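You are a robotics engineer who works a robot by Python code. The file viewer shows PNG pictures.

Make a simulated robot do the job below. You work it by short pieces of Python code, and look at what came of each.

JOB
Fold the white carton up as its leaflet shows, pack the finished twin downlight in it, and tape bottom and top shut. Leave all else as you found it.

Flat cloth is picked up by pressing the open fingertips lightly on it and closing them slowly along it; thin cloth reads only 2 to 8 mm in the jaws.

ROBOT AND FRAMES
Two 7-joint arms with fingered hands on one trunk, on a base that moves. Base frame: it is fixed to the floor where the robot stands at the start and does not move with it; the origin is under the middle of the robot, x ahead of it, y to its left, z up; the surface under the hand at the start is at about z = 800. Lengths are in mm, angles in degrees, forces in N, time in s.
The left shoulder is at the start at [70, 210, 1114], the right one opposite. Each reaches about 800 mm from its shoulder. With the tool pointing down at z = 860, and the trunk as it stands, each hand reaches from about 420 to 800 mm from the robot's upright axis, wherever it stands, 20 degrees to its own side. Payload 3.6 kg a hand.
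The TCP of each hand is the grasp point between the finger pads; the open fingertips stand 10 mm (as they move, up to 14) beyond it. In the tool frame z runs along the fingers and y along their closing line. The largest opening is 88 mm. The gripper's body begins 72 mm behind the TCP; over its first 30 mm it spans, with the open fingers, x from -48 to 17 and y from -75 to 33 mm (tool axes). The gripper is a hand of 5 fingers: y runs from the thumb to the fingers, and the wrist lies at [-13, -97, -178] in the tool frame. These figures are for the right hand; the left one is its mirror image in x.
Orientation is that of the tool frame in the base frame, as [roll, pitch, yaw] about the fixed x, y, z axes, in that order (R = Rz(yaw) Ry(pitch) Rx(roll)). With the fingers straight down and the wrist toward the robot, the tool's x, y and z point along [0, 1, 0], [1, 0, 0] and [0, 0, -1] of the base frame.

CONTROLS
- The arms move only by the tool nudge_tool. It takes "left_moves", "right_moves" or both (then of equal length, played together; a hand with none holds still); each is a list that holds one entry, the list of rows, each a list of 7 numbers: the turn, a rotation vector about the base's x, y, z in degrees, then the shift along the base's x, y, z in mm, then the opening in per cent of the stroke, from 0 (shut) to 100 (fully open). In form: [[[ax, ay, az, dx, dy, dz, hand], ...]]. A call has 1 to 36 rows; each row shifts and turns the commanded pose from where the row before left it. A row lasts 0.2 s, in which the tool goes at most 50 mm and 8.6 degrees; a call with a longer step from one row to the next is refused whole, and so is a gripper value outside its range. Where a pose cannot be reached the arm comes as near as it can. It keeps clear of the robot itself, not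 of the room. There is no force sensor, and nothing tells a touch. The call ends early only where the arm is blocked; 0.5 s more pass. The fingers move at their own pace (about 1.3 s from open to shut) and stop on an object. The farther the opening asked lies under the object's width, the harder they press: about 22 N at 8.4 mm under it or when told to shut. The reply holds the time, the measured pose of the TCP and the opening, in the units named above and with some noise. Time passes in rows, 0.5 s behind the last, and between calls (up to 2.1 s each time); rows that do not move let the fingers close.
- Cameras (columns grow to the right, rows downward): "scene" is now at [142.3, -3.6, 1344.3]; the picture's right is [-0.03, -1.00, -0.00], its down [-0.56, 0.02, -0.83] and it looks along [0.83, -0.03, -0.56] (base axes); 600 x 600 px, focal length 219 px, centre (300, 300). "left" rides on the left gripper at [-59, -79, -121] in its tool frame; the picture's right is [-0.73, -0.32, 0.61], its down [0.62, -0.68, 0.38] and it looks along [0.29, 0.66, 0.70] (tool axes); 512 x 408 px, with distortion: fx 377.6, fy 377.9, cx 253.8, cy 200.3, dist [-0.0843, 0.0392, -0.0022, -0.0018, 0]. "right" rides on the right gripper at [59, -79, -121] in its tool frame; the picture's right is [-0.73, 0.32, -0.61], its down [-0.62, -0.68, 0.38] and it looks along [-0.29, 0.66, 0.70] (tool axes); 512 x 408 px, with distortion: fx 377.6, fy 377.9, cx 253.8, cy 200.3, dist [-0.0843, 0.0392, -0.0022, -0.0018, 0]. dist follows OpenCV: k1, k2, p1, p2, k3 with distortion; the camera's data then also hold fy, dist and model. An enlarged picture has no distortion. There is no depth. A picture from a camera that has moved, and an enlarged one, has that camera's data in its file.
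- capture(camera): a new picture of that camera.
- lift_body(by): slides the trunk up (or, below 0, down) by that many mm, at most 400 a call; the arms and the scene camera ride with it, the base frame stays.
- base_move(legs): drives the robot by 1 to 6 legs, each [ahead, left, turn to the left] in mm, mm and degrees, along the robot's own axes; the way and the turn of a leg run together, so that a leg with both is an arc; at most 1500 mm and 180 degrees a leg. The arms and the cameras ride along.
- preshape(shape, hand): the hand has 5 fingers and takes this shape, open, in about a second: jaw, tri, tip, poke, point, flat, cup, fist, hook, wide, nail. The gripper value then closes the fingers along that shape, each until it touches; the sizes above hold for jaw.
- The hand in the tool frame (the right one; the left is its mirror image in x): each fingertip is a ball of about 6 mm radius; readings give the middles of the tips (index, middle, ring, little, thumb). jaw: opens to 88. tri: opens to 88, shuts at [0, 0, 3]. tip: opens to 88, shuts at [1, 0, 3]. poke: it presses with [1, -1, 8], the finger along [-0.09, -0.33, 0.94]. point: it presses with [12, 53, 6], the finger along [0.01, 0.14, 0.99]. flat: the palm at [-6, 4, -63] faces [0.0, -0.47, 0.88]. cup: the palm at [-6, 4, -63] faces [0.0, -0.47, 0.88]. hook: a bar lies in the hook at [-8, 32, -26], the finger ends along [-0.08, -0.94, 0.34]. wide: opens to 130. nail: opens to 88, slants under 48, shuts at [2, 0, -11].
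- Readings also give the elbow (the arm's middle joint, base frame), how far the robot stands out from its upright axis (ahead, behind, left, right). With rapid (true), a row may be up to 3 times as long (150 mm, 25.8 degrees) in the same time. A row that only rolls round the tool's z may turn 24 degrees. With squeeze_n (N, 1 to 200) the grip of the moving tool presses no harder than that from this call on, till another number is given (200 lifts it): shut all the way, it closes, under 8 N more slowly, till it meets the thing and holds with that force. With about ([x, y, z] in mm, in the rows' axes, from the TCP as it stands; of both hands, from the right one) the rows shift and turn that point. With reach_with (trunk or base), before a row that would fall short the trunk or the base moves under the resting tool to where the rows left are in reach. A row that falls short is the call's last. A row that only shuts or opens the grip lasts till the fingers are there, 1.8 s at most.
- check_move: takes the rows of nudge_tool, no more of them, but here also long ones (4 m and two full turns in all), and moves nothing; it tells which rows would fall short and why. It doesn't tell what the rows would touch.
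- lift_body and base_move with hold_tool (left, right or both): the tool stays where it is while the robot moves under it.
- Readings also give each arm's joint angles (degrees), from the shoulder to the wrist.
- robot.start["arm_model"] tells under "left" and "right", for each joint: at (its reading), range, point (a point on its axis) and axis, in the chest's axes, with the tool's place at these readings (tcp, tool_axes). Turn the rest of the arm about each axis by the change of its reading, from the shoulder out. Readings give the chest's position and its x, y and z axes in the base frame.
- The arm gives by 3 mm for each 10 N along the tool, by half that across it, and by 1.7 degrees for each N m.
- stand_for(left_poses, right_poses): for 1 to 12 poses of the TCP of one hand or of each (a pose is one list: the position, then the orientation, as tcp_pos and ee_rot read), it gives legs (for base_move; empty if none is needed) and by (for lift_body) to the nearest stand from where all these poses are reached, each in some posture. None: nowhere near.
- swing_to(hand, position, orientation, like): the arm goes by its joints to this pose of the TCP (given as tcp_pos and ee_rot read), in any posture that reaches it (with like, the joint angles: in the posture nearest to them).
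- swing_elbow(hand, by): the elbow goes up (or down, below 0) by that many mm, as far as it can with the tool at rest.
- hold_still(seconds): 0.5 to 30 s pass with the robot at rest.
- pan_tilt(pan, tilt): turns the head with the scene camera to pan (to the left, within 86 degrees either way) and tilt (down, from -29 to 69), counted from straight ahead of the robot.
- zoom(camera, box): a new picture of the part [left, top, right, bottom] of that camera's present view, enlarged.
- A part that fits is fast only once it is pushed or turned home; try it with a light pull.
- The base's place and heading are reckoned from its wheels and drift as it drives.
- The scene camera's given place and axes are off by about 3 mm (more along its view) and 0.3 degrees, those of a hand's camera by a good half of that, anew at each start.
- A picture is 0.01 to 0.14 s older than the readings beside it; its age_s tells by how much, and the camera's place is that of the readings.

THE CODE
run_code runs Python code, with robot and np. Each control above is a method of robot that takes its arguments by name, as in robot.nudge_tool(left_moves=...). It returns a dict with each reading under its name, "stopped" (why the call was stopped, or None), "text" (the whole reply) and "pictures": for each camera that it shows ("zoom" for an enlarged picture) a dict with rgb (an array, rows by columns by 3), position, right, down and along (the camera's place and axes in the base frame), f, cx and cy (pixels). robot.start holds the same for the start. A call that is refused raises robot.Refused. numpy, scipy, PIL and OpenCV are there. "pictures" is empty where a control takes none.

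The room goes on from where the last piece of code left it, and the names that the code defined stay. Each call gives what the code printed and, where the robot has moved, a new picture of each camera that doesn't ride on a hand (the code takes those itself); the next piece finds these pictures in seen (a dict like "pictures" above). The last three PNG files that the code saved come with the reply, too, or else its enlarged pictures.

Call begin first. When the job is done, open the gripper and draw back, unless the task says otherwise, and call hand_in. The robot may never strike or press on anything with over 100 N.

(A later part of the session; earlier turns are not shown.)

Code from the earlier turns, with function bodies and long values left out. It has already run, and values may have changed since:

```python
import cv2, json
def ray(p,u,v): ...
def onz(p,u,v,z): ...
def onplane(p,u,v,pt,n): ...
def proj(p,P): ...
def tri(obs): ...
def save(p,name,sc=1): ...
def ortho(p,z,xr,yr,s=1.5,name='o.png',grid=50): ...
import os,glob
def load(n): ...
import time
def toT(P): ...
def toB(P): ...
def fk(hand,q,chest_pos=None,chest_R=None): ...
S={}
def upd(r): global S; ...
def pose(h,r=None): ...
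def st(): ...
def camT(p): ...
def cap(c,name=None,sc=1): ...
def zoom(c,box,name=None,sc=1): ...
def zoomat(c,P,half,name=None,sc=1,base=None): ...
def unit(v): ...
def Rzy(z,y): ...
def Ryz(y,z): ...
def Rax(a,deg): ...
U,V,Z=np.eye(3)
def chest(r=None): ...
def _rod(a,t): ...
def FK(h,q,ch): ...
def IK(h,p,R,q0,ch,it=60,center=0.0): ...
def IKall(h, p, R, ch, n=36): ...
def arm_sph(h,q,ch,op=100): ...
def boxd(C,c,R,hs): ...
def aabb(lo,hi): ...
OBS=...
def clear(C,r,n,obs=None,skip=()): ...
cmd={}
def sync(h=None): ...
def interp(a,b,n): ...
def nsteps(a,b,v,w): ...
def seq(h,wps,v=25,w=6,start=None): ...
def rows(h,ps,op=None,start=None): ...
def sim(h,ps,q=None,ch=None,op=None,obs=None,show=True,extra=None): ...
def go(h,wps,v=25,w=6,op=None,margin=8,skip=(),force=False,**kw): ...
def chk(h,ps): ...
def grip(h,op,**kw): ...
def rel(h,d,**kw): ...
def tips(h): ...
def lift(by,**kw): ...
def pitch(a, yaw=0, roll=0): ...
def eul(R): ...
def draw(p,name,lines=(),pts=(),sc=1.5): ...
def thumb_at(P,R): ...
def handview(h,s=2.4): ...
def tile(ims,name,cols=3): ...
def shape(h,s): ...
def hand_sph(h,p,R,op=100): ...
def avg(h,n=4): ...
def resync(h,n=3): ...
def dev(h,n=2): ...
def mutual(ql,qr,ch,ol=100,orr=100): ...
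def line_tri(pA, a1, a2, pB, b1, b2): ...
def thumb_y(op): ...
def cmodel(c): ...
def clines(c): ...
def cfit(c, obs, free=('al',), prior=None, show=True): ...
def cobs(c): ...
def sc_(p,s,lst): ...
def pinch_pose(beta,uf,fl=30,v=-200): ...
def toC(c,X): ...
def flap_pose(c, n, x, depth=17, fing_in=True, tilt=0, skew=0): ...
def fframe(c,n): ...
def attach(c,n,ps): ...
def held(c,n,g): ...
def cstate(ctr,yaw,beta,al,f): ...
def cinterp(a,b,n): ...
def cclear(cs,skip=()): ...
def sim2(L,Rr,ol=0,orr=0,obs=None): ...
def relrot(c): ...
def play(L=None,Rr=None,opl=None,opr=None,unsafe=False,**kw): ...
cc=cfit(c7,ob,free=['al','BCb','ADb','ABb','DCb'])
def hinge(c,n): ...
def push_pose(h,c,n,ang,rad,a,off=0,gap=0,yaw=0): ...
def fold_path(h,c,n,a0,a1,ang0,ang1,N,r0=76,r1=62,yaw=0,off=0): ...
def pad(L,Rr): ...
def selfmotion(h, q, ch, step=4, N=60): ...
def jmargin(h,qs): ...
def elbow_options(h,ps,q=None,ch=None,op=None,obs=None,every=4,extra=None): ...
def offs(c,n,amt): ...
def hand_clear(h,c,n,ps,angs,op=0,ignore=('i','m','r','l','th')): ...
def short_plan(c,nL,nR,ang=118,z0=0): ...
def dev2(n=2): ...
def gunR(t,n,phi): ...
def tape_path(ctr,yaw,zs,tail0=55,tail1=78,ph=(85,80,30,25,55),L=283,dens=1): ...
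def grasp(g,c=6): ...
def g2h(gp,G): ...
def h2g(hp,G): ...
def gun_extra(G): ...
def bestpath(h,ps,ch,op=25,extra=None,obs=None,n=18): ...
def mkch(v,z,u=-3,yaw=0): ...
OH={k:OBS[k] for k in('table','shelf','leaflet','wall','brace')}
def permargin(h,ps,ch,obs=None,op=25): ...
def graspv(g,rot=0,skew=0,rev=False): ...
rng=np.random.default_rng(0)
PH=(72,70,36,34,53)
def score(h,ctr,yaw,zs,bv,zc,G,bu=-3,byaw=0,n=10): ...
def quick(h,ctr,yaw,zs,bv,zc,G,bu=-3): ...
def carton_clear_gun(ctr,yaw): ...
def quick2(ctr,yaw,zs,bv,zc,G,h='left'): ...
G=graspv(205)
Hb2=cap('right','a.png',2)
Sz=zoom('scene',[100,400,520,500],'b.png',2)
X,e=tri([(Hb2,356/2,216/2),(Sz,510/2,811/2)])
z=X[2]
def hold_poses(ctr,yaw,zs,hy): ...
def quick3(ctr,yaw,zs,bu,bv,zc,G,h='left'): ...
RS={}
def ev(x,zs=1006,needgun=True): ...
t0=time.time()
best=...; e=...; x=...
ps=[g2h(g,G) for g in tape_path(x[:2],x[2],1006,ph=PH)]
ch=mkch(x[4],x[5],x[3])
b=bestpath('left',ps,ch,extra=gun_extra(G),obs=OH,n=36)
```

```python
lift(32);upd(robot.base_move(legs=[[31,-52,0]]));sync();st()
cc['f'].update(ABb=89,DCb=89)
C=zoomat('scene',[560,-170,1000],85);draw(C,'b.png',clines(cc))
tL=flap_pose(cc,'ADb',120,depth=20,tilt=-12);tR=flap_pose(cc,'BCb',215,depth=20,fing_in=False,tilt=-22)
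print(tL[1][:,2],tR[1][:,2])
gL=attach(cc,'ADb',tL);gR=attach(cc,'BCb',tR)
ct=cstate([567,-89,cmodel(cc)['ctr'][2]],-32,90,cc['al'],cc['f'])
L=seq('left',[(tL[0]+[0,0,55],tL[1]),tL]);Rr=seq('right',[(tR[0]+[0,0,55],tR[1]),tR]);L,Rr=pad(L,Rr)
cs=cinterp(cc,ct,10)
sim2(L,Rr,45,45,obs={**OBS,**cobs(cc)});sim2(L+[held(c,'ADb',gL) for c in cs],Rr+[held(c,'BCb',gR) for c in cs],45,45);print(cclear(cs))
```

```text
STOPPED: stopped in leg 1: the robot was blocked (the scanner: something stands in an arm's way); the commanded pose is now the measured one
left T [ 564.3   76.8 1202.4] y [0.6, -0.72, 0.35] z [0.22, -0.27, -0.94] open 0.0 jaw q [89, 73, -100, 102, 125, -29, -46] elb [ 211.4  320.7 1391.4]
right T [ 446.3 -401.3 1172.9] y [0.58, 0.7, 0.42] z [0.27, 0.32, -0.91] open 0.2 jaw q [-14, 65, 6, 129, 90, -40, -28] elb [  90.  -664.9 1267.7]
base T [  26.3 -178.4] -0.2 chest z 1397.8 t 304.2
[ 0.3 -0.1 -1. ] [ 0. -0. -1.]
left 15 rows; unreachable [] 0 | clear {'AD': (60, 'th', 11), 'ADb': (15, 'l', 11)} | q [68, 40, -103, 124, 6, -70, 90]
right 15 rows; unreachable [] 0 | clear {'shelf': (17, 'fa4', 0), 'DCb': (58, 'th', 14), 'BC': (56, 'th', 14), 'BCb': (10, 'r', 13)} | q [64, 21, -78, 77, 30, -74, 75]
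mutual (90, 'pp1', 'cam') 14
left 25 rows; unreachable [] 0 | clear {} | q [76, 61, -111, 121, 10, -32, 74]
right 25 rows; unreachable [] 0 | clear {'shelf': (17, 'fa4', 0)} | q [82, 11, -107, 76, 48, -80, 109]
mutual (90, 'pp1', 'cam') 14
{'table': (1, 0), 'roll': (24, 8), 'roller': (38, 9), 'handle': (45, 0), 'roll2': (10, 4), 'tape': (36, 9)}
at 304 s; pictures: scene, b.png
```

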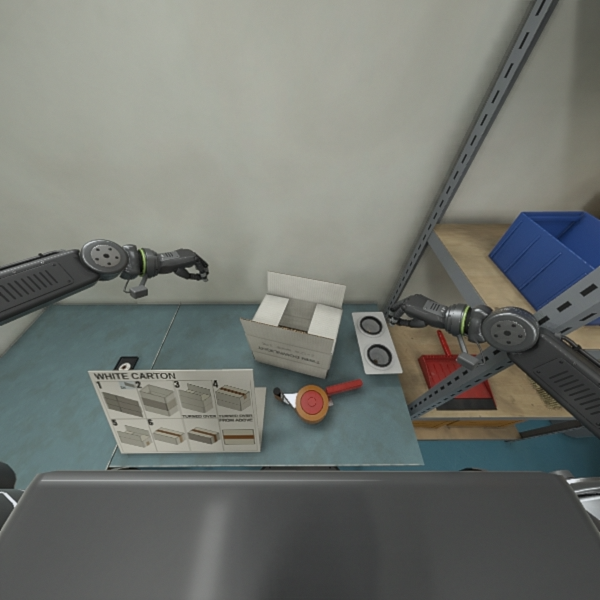

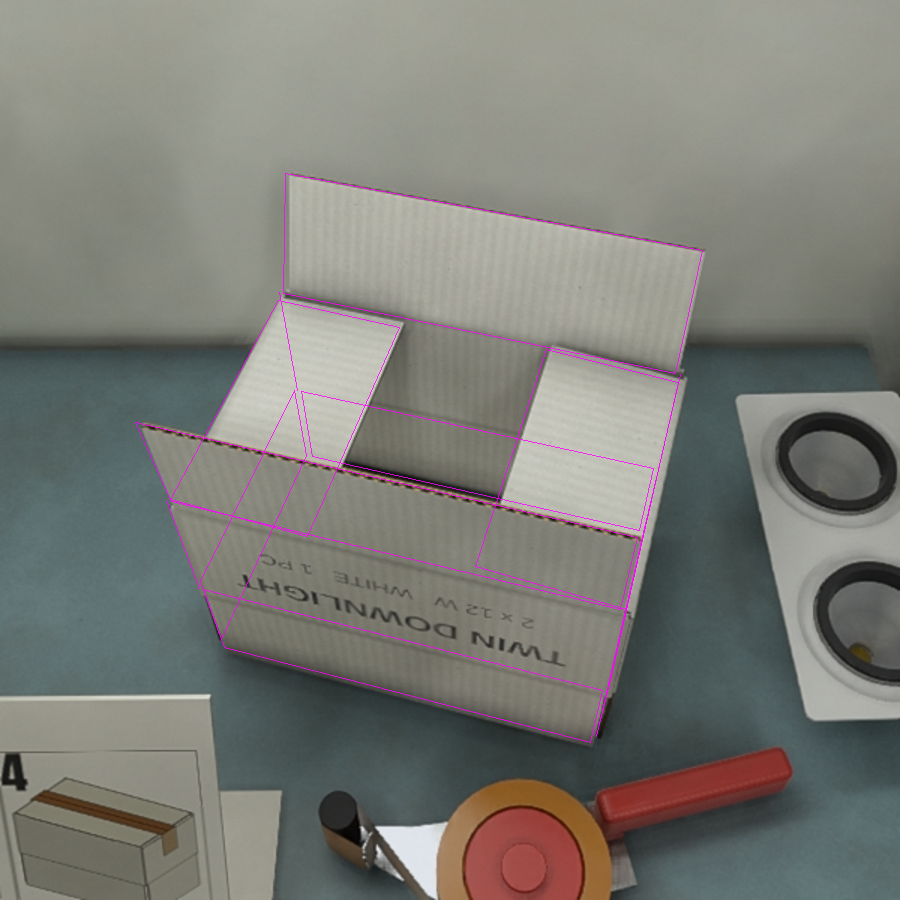

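```python
cm_=cstate([584,-122,cmodel(cc)['ctr'][2]+2],-23,90,cc['al'],cc['f'])
cs=cinterp(cc,cm_,7)+cinterp(cm_,ct,7);print(cclear(cs))
play(L,Rr,45,45);play([cmd['left']],[cmd['right']],0,0);print(S['left_opening'],S['right_opening'])
play([held(c,'ADb',gL) for c in cs],[held(c,'BCb',gR) for c in cs])
play([cmd['left']]*4,[cmd['right']]*4,[12,24,36,45],[12,24,36,45])
L=seq('left',[(cmd['left'][0]+[0,0,55],None),([450,60,1180],pitch(25,-32))]);Rr=seq('right',[(cmd['right'][0]+[0,0,50],None),([560,-300,1160],pitch(20,45))]);L,Rr=pad(L,Rr)
sim2(L,Rr,45,45,obs={**OBS,**cobs(ct)})
play(L,Rr);st()
C=zoomat('scene',[560,-100,1000],85);draw(C,'b.png',clines(ct));H=cap('right','a.png',1.5);HL1=cap('left','c.png',1.5)
```

```text
{'table': (1, 0), 'roll': (26, 13), 'roller': (38, 13), 'handle': (47, 0), 'roll2': (25, 8), 'tape': (36, 13)}
 off left [ 2.4 -0.2 -2.6] [-0.  -0.   0.3]
 off left [ 2.9 -0.7 -2.7] [ 0.   0.1 -0.2]
 off right [-2.4  1.   0. ] [-0.  -0.   0.4]
0.0 0.0
 off left [ 2.3  0.8 -1. ] [ 0.1  0.2 -0.1]
 off left [ 2.3  0.6 -1.3] [0.1 0.  0.1]
left 16 rows; unreachable [] 0 | clear {'ADb': (16, 'th', 0)} | q [85, 92, -109, 137, 24, -19, 54]
right 16 rows; unreachable [] 0 | clear {'shelf': (-38, 'elbow', 11), 'BCb': (11, 'm', 0)} | q [105, 52, -130, 112, 20, -11, 75]
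mutual (88, 'pp1', 'cam') 2
Traceback (most recent call last):
  File "code88", line 8, in <module>
    play(L,Rr);st()
    ~~~~^^^^^^
  File "code64", line 11, in play
    if low: raise RuntimeError(f'{h} too close: {low}')
            ^^^^^^^^^^^^^^^^^^^^^^^^^^^^^^^^^^^^^^^^^^^
RuntimeError: right too close: {'shelf': (-38, 'elbow', 11)}
at 317 s; pictures: scene
```

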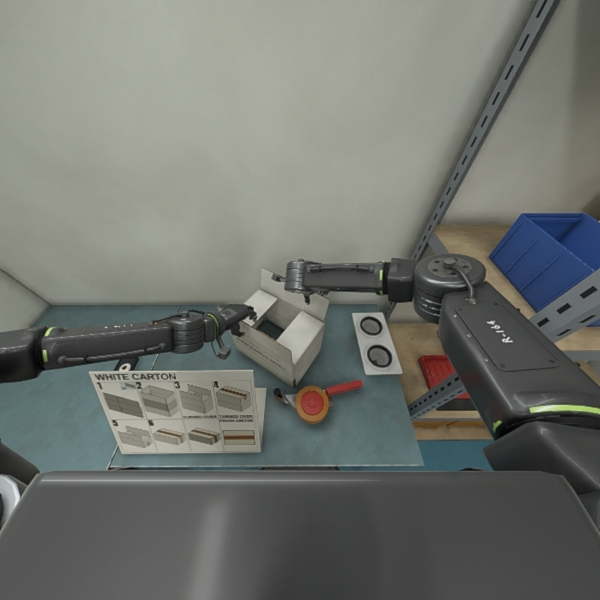

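```python
L=seq('left',[(cmd['left'][0]+[0,0,55],None),([460,40,1180],pitch(25,-32))]);Rr=seq('right',[(cmd['right'][0]+[0,0,50],None),([640,-200,1140],pitch(22,50))]);L,Rr=pad(L,Rr)
sim2(L,Rr,45,45,obs={**OBS,**cobs(ct)})
play(L,Rr);st()
ps=seq('right',[([600,-300,1150],pitch(25,60))]);elbow_options('right',ps,op=45,every=6)
print([(round(FK('right',q,chest())[2][3][2]),clear(*arm_sph('right',q,chest()),obs={'s':OBS['shelf']})['s'][0]) for q in selfmotion('right',S['right_joint angles'],chest())[::4]])
```

```text
left 17 rows; unreachable [] 0 | clear {'ADb': (16, 'th', 0)} | q [84, 87, -108, 137, 19, -23, 61]
right 17 rows; unreachable [] 0 | clear {'shelf': (20, 'elbow', 14), 'BCb': (11, 'm', 0)} | q [95, 29, -123, 86, 23, -3, 77]
mutual (85, 'pp1', 'cam') 2
left T [ 461.7   38.9 1181. ] y [0.77, -0.48, 0.42] z [0.36, -0.22, -0.91] open 39.9 jaw q [85, 87, -108, 137, 19, -22, 60] elb [ 134.6  336.9 1387.4]
right T [ 638.6 -200.7 1141.2] y [0.59, 0.71, 0.37] z [0.24, 0.29, -0.93] open 38.7 jaw q [96, 30, -123, 87, 24, -3, 75] elb [ 374.4 -517.6 1410.9]
base T [  26.4 -178.4] -0.2 chest z 1402.0 t 321.0
 dz -257 bad 0 jm (1, 6) shelf (96, 'fa2', 4) [28, 12, -1, 92, 63, -80, -49]
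 dz -249 bad 0 jm (8, 6) shelf (70, 'fa1', 4) [29, 20, -9, 92, 69, -73, -45]
 dz -226 bad 0 jm (21, 6) shelf (29, 'fa1', 4) [33, 32, -24, 92, 80, -60, -41]
 dz -191 bad 0 jm (33, 6) shelf (0, 'fa1', 4) [41, 42, -41, 92, 91, -48, -40]
 dz -150 bad 0 jm (43, 6) shelf (-19, 'fa1', 4) [51, 48, -57, 92, 101, -38, -42]
 dz -108 bad 0 jm (50, 6) shelf (-29, 'fa1', 4) [61, 51, -72, 92, 111, -31, -45]
 dz -65 bad 0 jm (45, 5) shelf (-33, 'elbow', 2) [68, 52, -83, 92, 119, -26, -50]
 dz -29 bad 0 jm (1, 3) shelf (-26, 'elbow', 4) [109, 38, -146, 92, 52, 23, 44]
 dz -11 bad 0 jm (3, 3) shelf (-29, 'elbow', 4) [108, 39, -144, 92, 49, 22, 46]
 dz -4 bad 0 jm (11, 3) shelf (-38, 'elbow', 4) [103, 43, -136, 92, 32, 18, 58]
 dz 1 bad 0 jm (19, 3) shelf (-38, 'elbow', 3) [99, 46, -128, 92, 15, 16, 72]
 dz 4 bad 0 jm (23, 3) shelf (-40, 'elbow', 3) [94, 48, -121, 92, -2, 16, 86]
 dz 7 bad 0 jm (23, 3) shelf (-39, 'elbow', 3) [89, 50, -113, 92, -19, 17, 100]
 dz 11 bad 0 jm (24, 3) shelf (-38, 'elbow', 2) [83, 51, -104, 92, -35, 19, 113]
 dz 16 bad 0 jm (24, 3) shelf (-38, 'elbow', 2) [76, 52, -95, 92, -48, 22, 122]
 dz 25 bad 0 jm (9, 7) shelf (-36, 'elbow', 2) [71, 52, -87, 92, -57, 25, 128]
[(1157, 186), (1160, 149), (1171, 112), (1188, 79), (1210, 51), (1236, 28), (1264, 12), (1292, 1), (1321, -3), (1349, -2), (1375, 3), (1393, 9), (1403, 13), (1408, 16), (1412, 18), (1415, 20), (1417, 21), (1419, 22), (1422, 24), (1424, 25), (1427, 27), (1430, 29), (1435, 33)]
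at 321 s; pictures: scene
```

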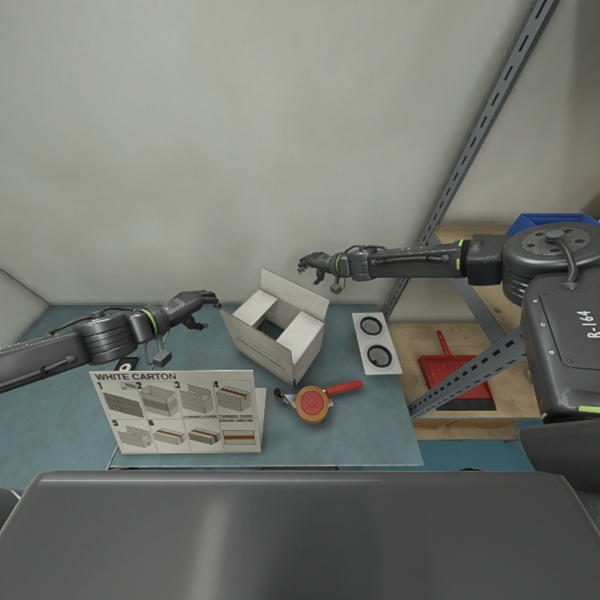

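```python
go('right',[([660,-130,1155],None)])
print([(round(FK('right',q,chest())[2][3][2]),clear(*arm_sph('right',q,chest()),obs={'s':OBS['shelf']})['s'][0]) for q in selfmotion('right',S['right_joint angles'],chest())[::4]])
mn=min(clear(*arm_sph('right',q,chest()),obs={'s':OBS['shelf']})['s'][0] for q in selfmotion('right',S['right_joint angles'],chest()))
if mn>25:
    upd(robot.swing_elbow(hand='right',by=-170));sync('right');st()
    go('right',[([600,-300,1160],pitch(25,55))]);st()
C=zoomat('scene',[560,-100,1000],85);draw(C,'b.png',clines(ct));H=cap('right','a.png',1.5);HL1=cap('left','c.png',1.5)
```

```text
[(1186, 238), (1183, 207), (1187, 173), (1198, 141), (1215, 112), (1236, 90), (1262, 73), (1290, 62), (1318, 57), (1348, 57), (1376, 62), (1399, 70), (1412, 77), (1419, 81), (1424, 83), (1427, 86), (1429, 87), (1431, 89), (1434, 90), (1436, 92), (1438, 94), (1441, 96), (1445, 99)]
left T [ 461.7   39.  1180.9] y [0.77, -0.48, 0.42] z [0.36, -0.22, -0.91] open 39.9 jaw q [86, 88, -108, 137, 21, -23, 59] elb [ 130.9  338.6 1386.5]
right T [ 659.5 -130.3 1155. ] y [0.59, 0.71, 0.37] z [0.23, 0.29, -0.93] open 39.0 jaw q [58, 18, -59, 78, 59, -41, -3] elb [ 354.7 -462.3 1252.3]
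base T [  26.4 -178.4] -0.2 chest z 1397.4 t 324.4
Traceback (most recent call last):
  File "code90", line 6, in <module>
    go('right',[([600,-300,1160],pitch(25,55))]);st()
    ~~^^^^^^^^^^^^^^^^^^^^^^^^^^^^^^^^^^^^^^^^^^
RuntimeError: too close {'shelf': (-12, 'fa1', 7)}
at 324 s; pictures: scene
```

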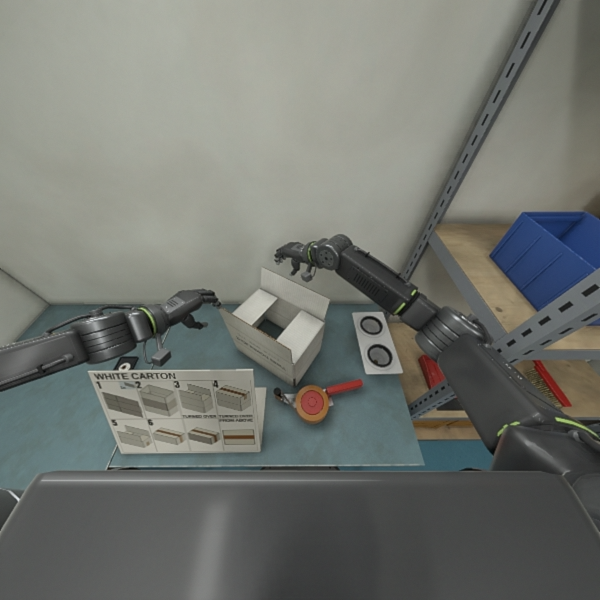

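```python
C=zoomat('scene',[560,-100,1000],75);draw(C,'b.png',clines(ct));H=cap('right','a.png',1.5);HL1=cap('left','c.png',1.5)
```

```text
at 324 s; pictures: b.png, a.png, c.png
```

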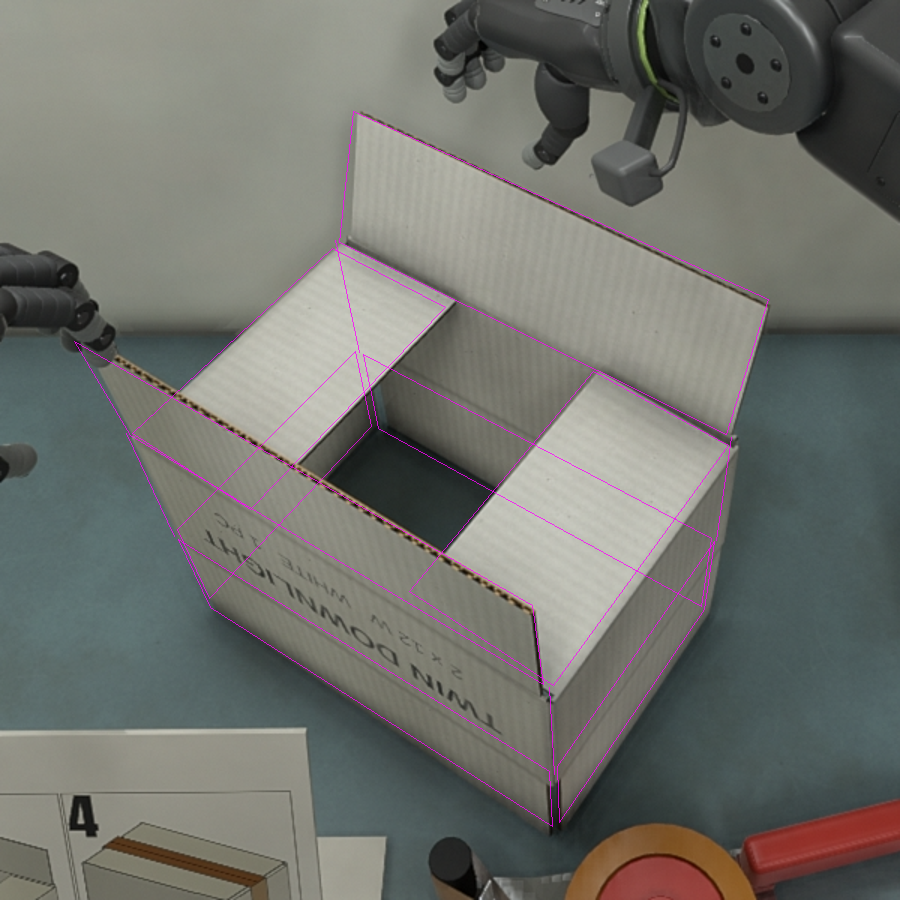

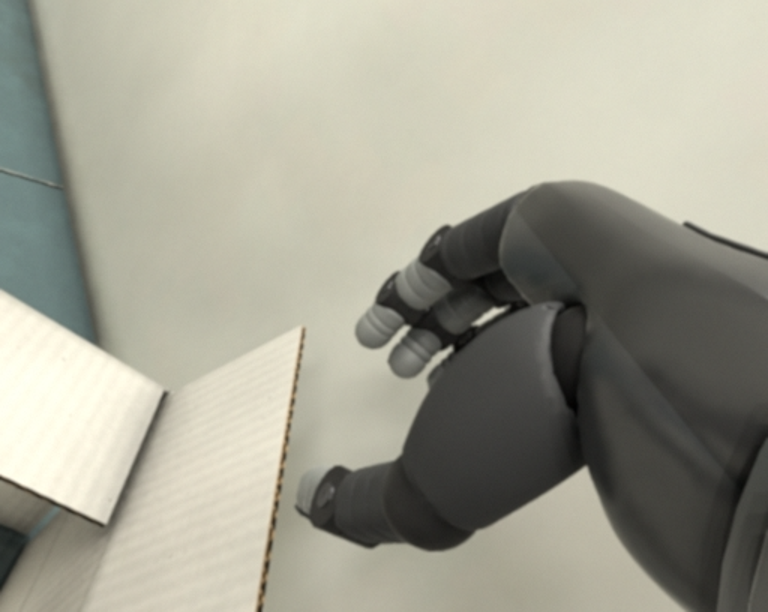

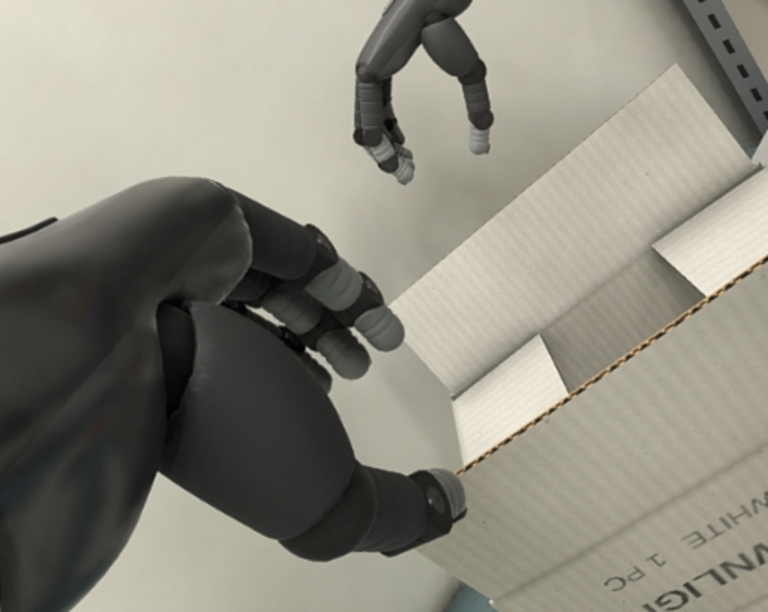

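```python
ob=sc_(C,1.5,[('BCb.C1',766,306),('BCb.B1',360,112),('ADb.D1',532,609),('ADt.D1',549,833),('ADt.A1',212,610),('ADb.D0',541,694),('ABb.B1',455,301),('DCb.C1',598,371),('BCb.B0',347,239),('BCb.C0',731,437),(('ADb.A1','ADb.D1'),125,362)])
ob+=sc_(HL1,1.5,[('BCb.C1',676,64),('ABb.B1',541,335),('DCb.C1',653,245),(('ADb.A1','ADb.D1'),470,467),(('ADb.A1','ADb.D1'),760,263)])
ob+=sc_(H,1.5,[('BCb.B1',303,327),('ABb.B1',106,524),(('BCb.B1','BCb.C1'),261,600)])
cc=cfit(ct,ob,free=['al','BCb','ADb','ABb','DCb'])
def alongx(c,n,x): return x*np.sign(hinge(c,n)[1]@c['R'][:,0])
def long_plan(c,nL,nR,x,yl,yr,aL=(28,22),aR=(15,15),end=86,N=20):
    A0,B0=c['f'][nL],c['f'][nR];ts=np.linspace(0,1,N+1)
    # the far flap starts further out: it is brought to the same angle first
    angL=[max(A0,B0+(end-B0)*t) for t in ts];angR=[B0+(end-B0)*t for t in ts]
    FLp=[push_pose('left',c,nL,a,76-12*t,aL[0]+(aL[1]-aL[0])*t,off=alongx(c,nL,x),yaw=yl) for a,t in zip(angL,ts)]
    FRp=[push_pose('right',c,nR,a,76-12*t,aR[0]+(aR[1]-aR[0])*t,off=alongx(c,nR,x),yaw=yr,gap=10*abs(np.sin(np.radians(yr)))*np.cos(np.radians(a))) for a,t in zip(angR,ts)]
    return FLp,FRp,angL,angR
for x in(0,40,80):
  for yr in(-40,-55,-70):
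    FLp,FRp,aL_,aR_=long_plan(cc,'ADb','BCb',x,0,yr)
    hm=min((np.linalg.norm(hand_sph('left',*a,0)[0][:,None]-hand_sph('right',*b,0)[0][None],axis=2)-hand_sph('left',*a,0)[1][:,None]-hand_sph('right',*b,0)[1][None]).min() for a,b in zip(FLp,FRp))
    print(x,yr,'L',permargin('left',FLp[::10],chest(),OH,0),'R',permargin('right',FRp[::10],chest(),OH,0),'hands',round(hm),hand_clear('right',cc,'BCb',FRp,aR_),hand_clear('left',cc,'ADb',FLp,aL_))
```

```text
fit [1.4, 1.9, 1.3, 1.6, 2.8, 3.2, 2.0, 1.4, 1.1, 1.8, 1.0, 1.3, 1.8, 0.7, 2.0, 1.0, 1.7, 2.0, 0.5] al 89.2 {'BCb': np.float64(-17.8), 'ADb': np.float64(-4.8), 'ABb': np.float64(86.4), 'DCb': np.float64(85.6)} ctr [565.7 -90.9 949.8] x [-0.549, -0.836, 0.003] z [0.012, -0.004, 1.0]
0 -40 L [34, 51, 23] R [-99, -99, -99] hands 12 (26, 'BCb', 'pp1', -18) (26, 'ABb', 'l', 86)
0 -55 L [34, 51, 23] R [-99, 64, 66] hands 11 (21, 'BCb', 'thMCP', -18) (26, 'ABb', 'l', 86)
0 -70 L [34, 51, 23] R [67, 82, 79] hands 11 (15, 'BCb', 'thMCP', -18) (26, 'ABb', 'l', 86)
40 -40 L [26, 44, 27] R [-99, 33, 48] hands 12 (0, 'DCb', 'th', 86) (-1, 'DCb', 'th', 86)
40 -55 L [26, 44, 27] R [38, 70, 76] hands 11 (0, 'DCb', 'th', 86) (-1, 'DCb', 'th', 86)
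40 -70 L [26, 44, 27] R [66, 55, 64] hands 11 (0, 'DCb', 'th', 86) (-1, 'DCb', 'th', 86)
80 -40 L [20, 38, 25] R [-99, 45, 57] hands 12 (3, 'DCb', 'm', 86) (1, 'DCb', 'th', 86)
80 -55 L [20, 38, 25] R [52, 43, 50] hands 11 (3, 'DCb', 'm', 86) (1, 'DCb', 'th', 86)
80 -70 L [20, 38, 25] R [41, 35, 54] hands 11 (3, 'DCb', 'm', 86) (1, 'DCb', 'th', 86)
at 324 s; pictures: none, as the robot has not moved
```

```python
X0,YR=20,-62
FLp,FRp,aL_,aR_=long_plan(cc,'ADb','BCb',X0,0,YR)
oL,oR=alongx(cc,'ADb',X0),alongx(cc,'BCb',X0)
L=seq('left',[push_pose('left',cc,'ADb',-5,125,28,off=oL,gap=30),push_pose('left',cc,'ADb',-5,76,28,off=oL,gap=18)]);Rr=seq('right',[push_pose('right',cc,'BCb',-18,135,15,off=oR,yaw=YR,gap=25),push_pose('right',cc,'BCb',-18,76,15,off=oR,yaw=YR,gap=25)]);L,Rr=pad(L,Rr)
sim2(L,Rr,0,0,obs={**OBS,**cobs(cc)});sim2(L+FLp,Rr+FRp,0,0);print(chk('left',L+FLp)[:60],chk('right',Rr+FRp)[:60])
play([cmd['left']],[cmd['right']],0,0);play(L,Rr);resync('left',2);resync('right',2)
L,Rr=pad(seq('left',[FLp[0]],6),seq('right',[FRp[0]],6))
play(L+FLp[1:15],Rr+FRp[1:15]);st()
c=dict(cc);c['f']=dict(cc['f'],ADb=aL_[14],BCb=aR_[14])
C=zoomat('scene',[560,-100,1000],90);draw(C,'b.png',clines(c));H=cap('right','a.png',1.5);HL1=cap('left','c.png',1.5)
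```

```text
left 9 rows; unreachable [] 0 | clear {'leaflet': (47, 'thMCP', 6), 'ADb': (17, 'm', 6)} | q [63, 66, -109, 131, -27, -38, 96]
right 9 rows; unreachable [] 0 | clear {'BC': (67, 'i', 8), 'BCb': (6, 'pip1', 8)} | q [69, -1, -53, 11, 104, -69, -92]
mutual (209, 'pip1', 'cam') 0
left 30 rows; unreachable [] 0 | clear {'leaflet': (24, 'cam', 29)} | q [66, 45, -109, 108, -14, -35, 93]
right 30 rows; unreachable [] 0 | clear {} | q [49, 15, -62, 64, 93, -51, -61]
mutual (11, 'pip2', 'pip1') 29
every row is in reach
left fingertips at the last pose, as n every row is in reach
right fingertips at the last pose, as 
 off left [ 2.3 -0.8  0.7] [ 0.  -0.1  0.2]
 off right [-0.2 -2.3  3.5] [ 0.1 -0.3 -0.1]
left T [ 514.8  -92.5 1053.3] y [0.76, -0.5, 0.4] z [0.33, -0.23, -0.91] open 0.0 jaw q [68, 50, -109, 116, -14, -37, 92] elb [ 290.7  251.5 1308.6]
right T [ 578.8 -137.7 1059.4] y [0.09, 0.96, 0.26] z [0.03, 0.26, -0.97] open 0.0 jaw q [52, 17, -61, 68, 92, -55, -57] elb [ 344.  -451.3 1227.5]
base T [  26.3 -178.4] -0.2 chest z 1399.8 t 335.4
at 335 s; pictures: scene, b.png, a.png, c.png
```

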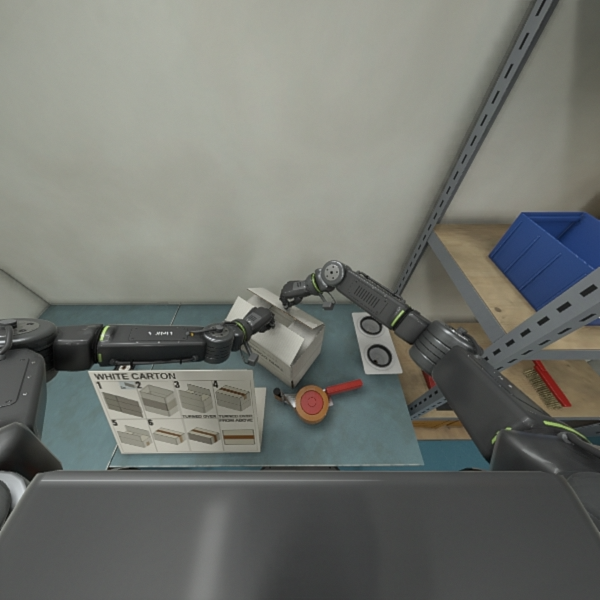

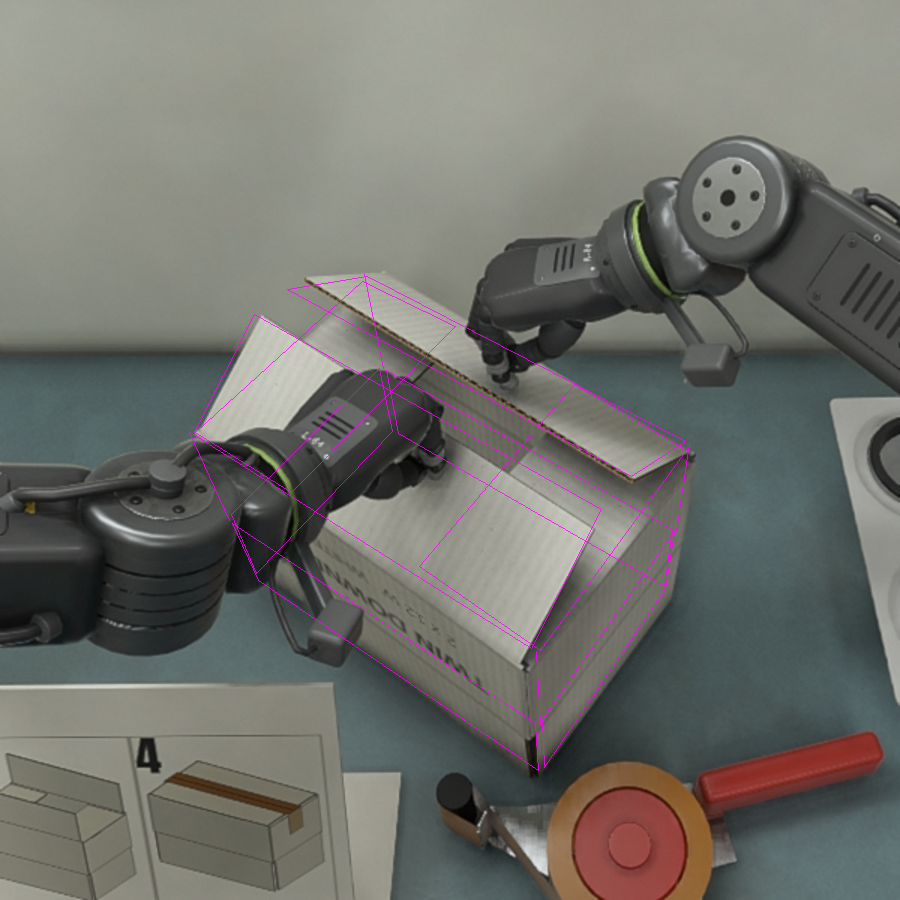

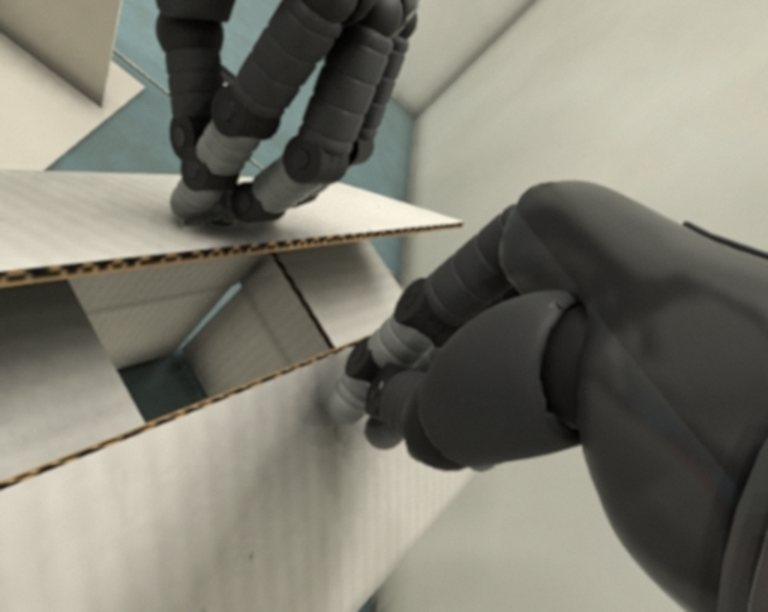

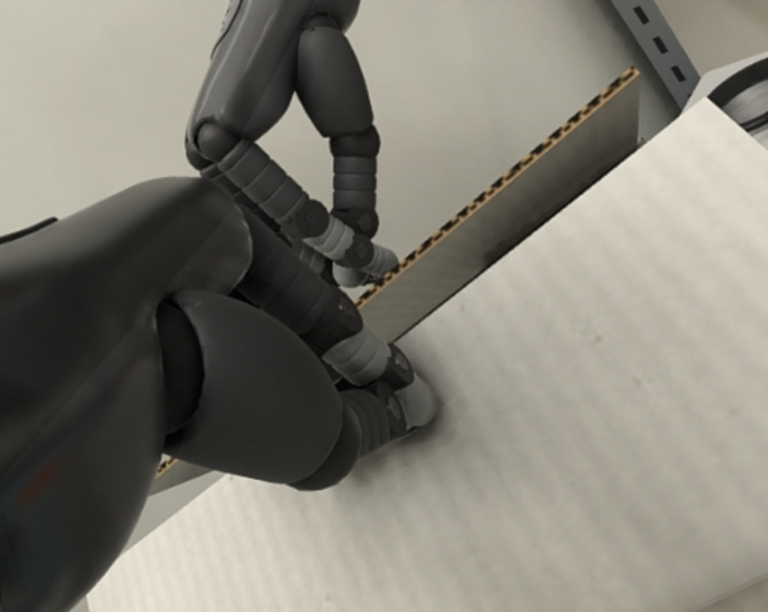

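```python
play(FLp[15:],FRp[15:]);d0=dev2(3);print(0,d0,cmd['left'][0],cmd['right'][0])
for k in range(1,7):
    play([(cmd['left'][0]-[0,0,2],cmd['left'][1])],[(cmd['right'][0]-[0,0,2],cmd['right'][1])]);d=dev2(3);print(2*k,d,tips('left')[:,2].min(),tips('right')[:,2].min())
    if max(d[h][2]-d0[h][2] for h in d)>2.2: break
c=dict(cc);c['f']=dict(cc['f'],ADb=90,BCb=90)
C=zoomat('scene',[560,-100,1000],75);draw(C,'b.png',clines(c));H=cap('right','a.png',1.5);HL1=cap('left','c.png',1.5)
```

```text
off right [-1.8 -0.8  4.6] [ 0.2 -0.3  0.1]
0 {'left': array([0.4, 0.4, 2. ]), 'right': array([-1.8, -0.8,  4.2])} [ 526.5  -98.1 1018.8] [ 565.7 -126.7 1019.5]
 off right [-2.5  0.4  4.5] [ 0.2 -0.2  0.1]
2 {'left': array([0.9, 0.7, 1.2]), 'right': array([-2.5,  0.4,  4.2])} 1016.0725098572113 1019.9426573692903
 off right [-2.8  0.5  3.8] [ 0.2 -0.2  0.1]
4 {'left': array([ 0. , -0.3,  1.2]), 'right': array([-2.9,  0.5,  3.4])} 1014.0725098572113 1017.1426573692902
 off right [-1.1  0.4  3.3] [ 0.1 -0.1  0. ]
6 {'left': array([-0.4,  0.6,  0.8]), 'right': array([-1.1,  0.4,  3. ])} 1011.6725098572114 1014.7421732607069
 off right [-2.4 -0.4  3.9] [ 0.1 -0.2  0. ]
8 {'left': array([-0.8,  0.3, -0. ]), 'right': array([-2.4, -0.4,  3.6])} 1008.8725098572113 1013.3421732607069
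 off right [-3.   0.3  4.2] [ 0.2 -0.2  0.1]
10 {'left': array([-0.9,  0.3,  1.6]), 'right': array([-3.2,  0.4,  4. ])} 1008.4667141735005 1011.7421732607069
 off left [-0.3 -0.5  4.7] [ 0.  -0.1 -0.6]
 off right [-1.6  0.6  3.7] [ 0.1 -0.2  0. ]
12 {'left': array([-0.3, -0.5,  4.6]), 'right': array([-1.6,  0.7,  3.7])} 1009.4609302156142 1009.4981188285335
at 351 s; pictures: scene, b.png, a.png, c.png
```

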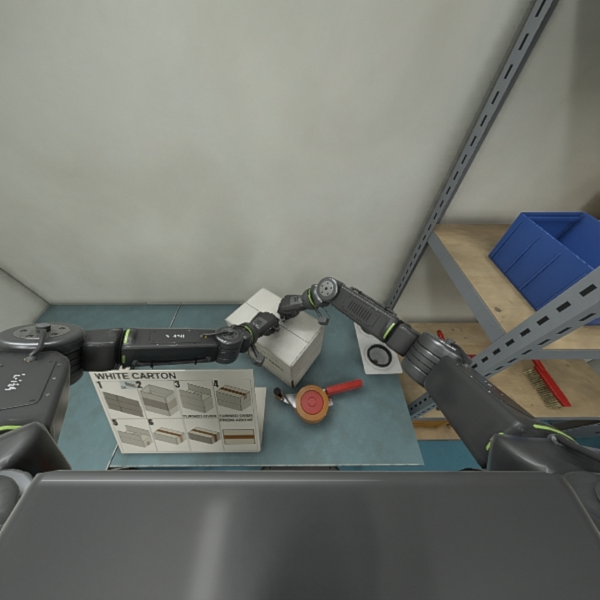

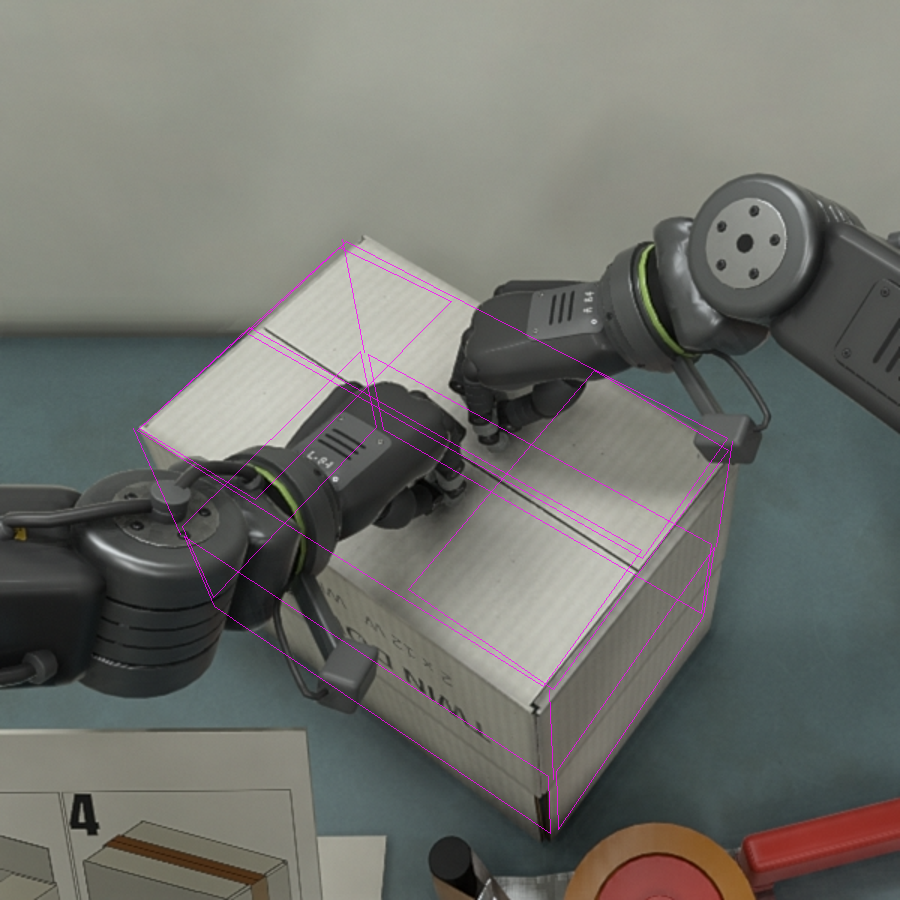

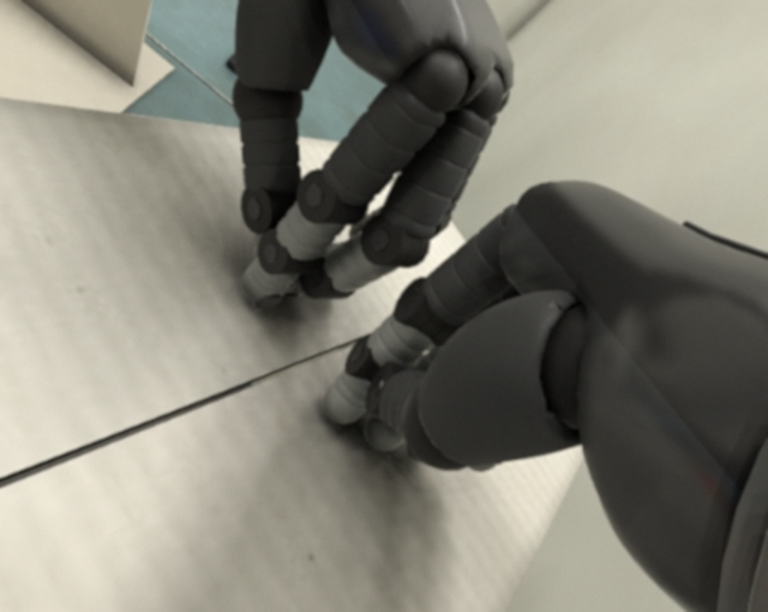

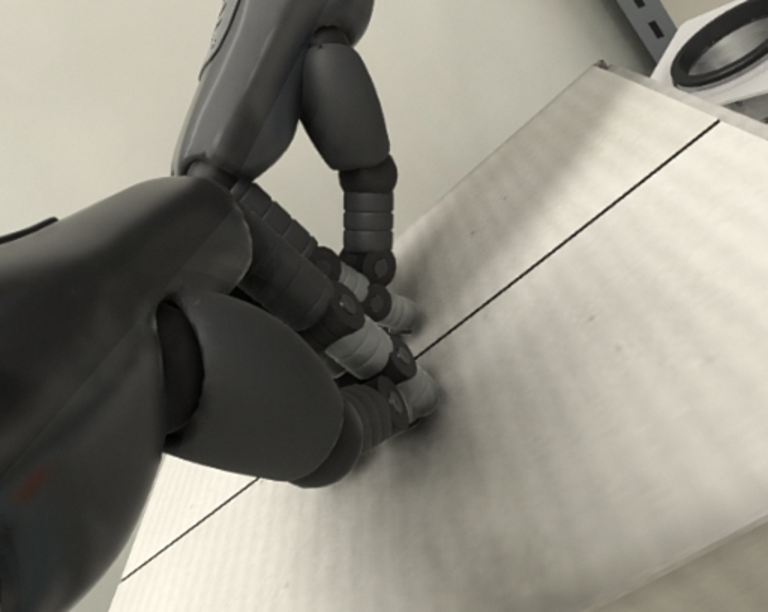

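```python
Cflat=C;Hflat=H;HLflat=HL1
play([(cmd['left'][0]+[0,0,1.5],cmd['left'][1])],[(cmd['right'][0]-[0,0,0.5],cmd['right'][1])])
upd(robot.hold_still(seconds=30));upd(robot.hold_still(seconds=30))
L=seq('left',[FLp[-1]],4);Rr=seq('right',[FRp[-1]],4);L,Rr=pad(L,Rr)
play(L+FLp[-2:9:-1],Rr+FRp[-2:9:-1]);upd(robot.hold_still(seconds=1))
L=seq('left',[(cmd['left'][0]+[-15,10,40],None),([470,30,1170],pitch(25,-32))]);Rr=seq('right',[(cmd['right'][0]+[10,-20,40],None),([620,-240,1140],pitch(20,65))]);L,Rr=pad(L,Rr)
play(L,Rr);st()
c=dict(cc);c['f']=dict(cc['f'],ADb=55,BCb=55)
C=zoomat('scene',[560,-100,1000],75);draw(C,'b.png',clines(c));H=cap('right','a.png',1.5);HL1=cap('left','c.png',1.5)
```

```text
off left [-0.2 -0.5  3.2] [ 0.  -0.1 -0.6]
 off right [-1.5  0.7  4.2] [ 0.1 -0.2  0. ]
 off right [-1.4 -0.   2.3] [ 0.2 -0.1  0.1]
STOPPED: stopped in row 7 (right hand): the arm was blocked; the commanded pose is now the measured one
left T [ 475.    -2.3 1151. ] y [0.77, -0.49, 0.41] z [0.35, -0.23, -0.91] open 0.0 jaw q [84, 76, -113, 134, 3, -29, 78] elb [ 190.9  321.8 1375.7]
right T [ 616.7 -229.3 1138.4] y [0.35, 0.87, 0.33] z [0.13, 0.31, -0.94] open 0.0 jaw q [53, 32, -53, 81, 90, -51, -41] elb [ 321.5 -529.1 1248.6]
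base T [  26.3 -178.4] -0.2 chest z 1398.7 t 417.7
at 418 s; pictures: scene, b.png, a.png, c.png
```

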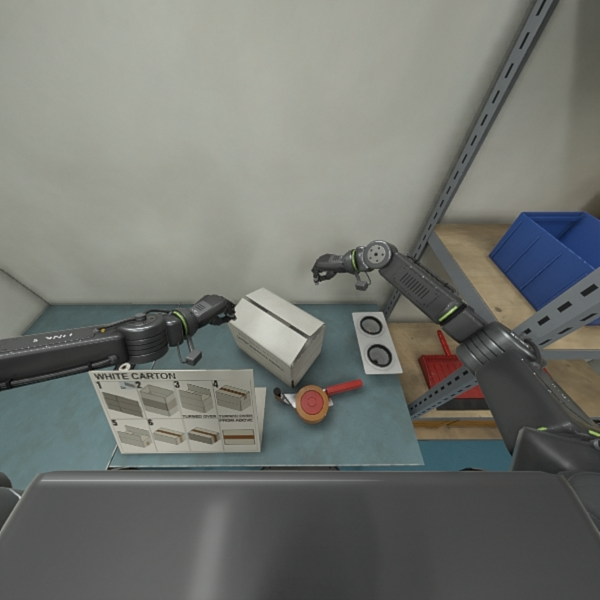

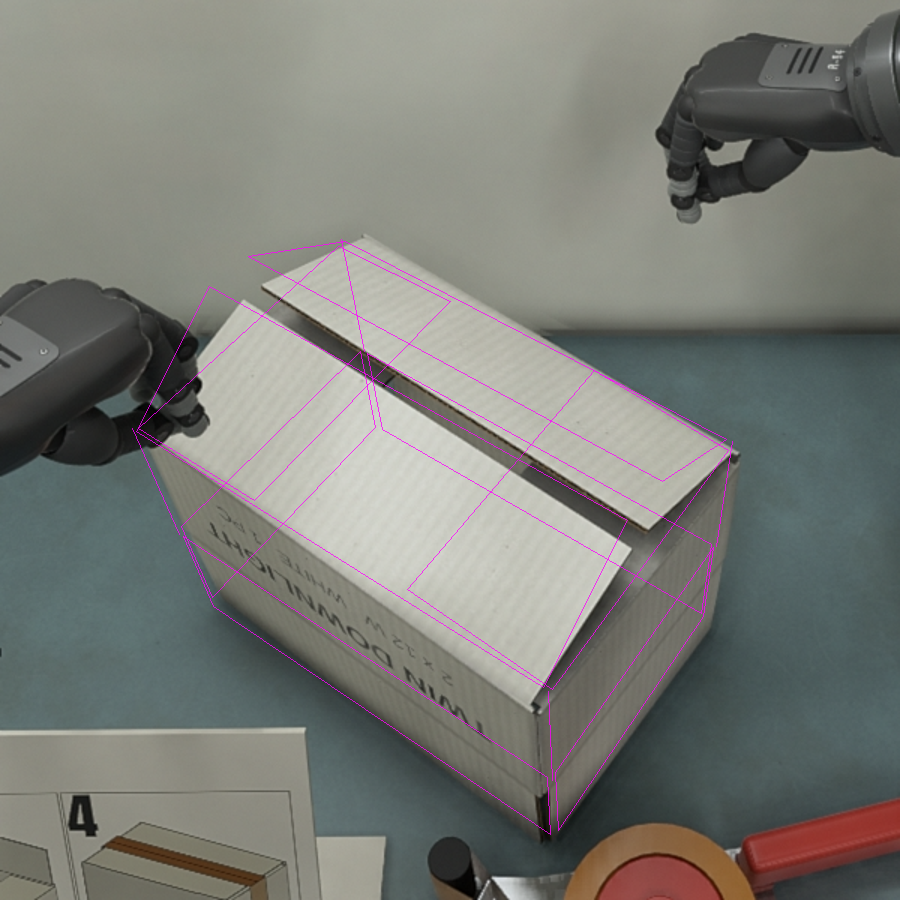

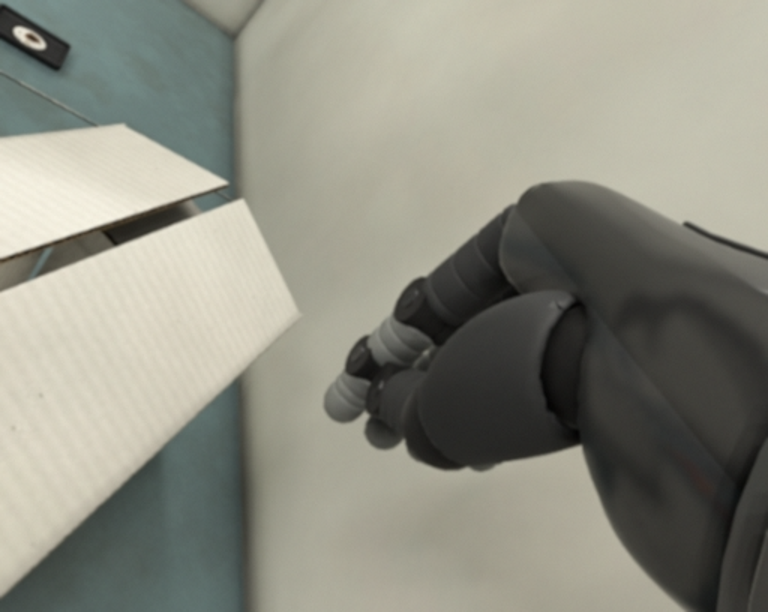

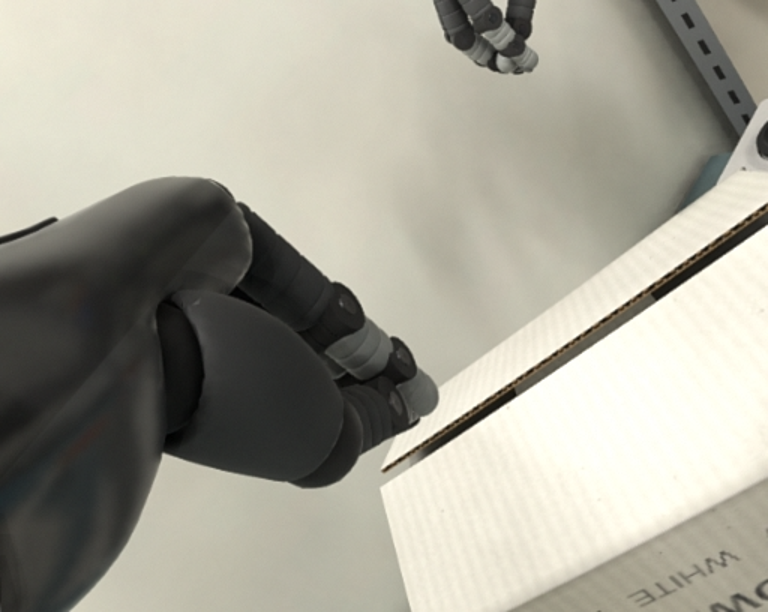

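```python
upd(robot.pan_tilt(pan=-58,tilt=35));Pn=cap('scene','a.png',1.6);upd(robot.pan_tilt(pan=0,tilt=50))
fs=sorted(glob.glob('pics/*scene.json'));cand=[]
for f in fs:
    d=json.load(open(f));al=toT(d['along'])
    if al[1]<-0.5: cand.append(f);print(f,toT(d['position']),al)
Pm=camT(load(os.path.basename(cand[1])[:-5]));save(Pm,'b.png',1.6)
```

```text
pics/023_scene.json [  82.3  -90.1 1535.8] [ 0.3 -0.7 -0.6]
pics/398_scene.json [ 106.8 -211.4 1650. ] [ 0.5 -0.7 -0.4]
pics/553_scene.json [ 124.5 -251.1 1626.7] [ 0.4 -0.7 -0.6]
at 421 s; pictures: scene, a.png, b.png
```

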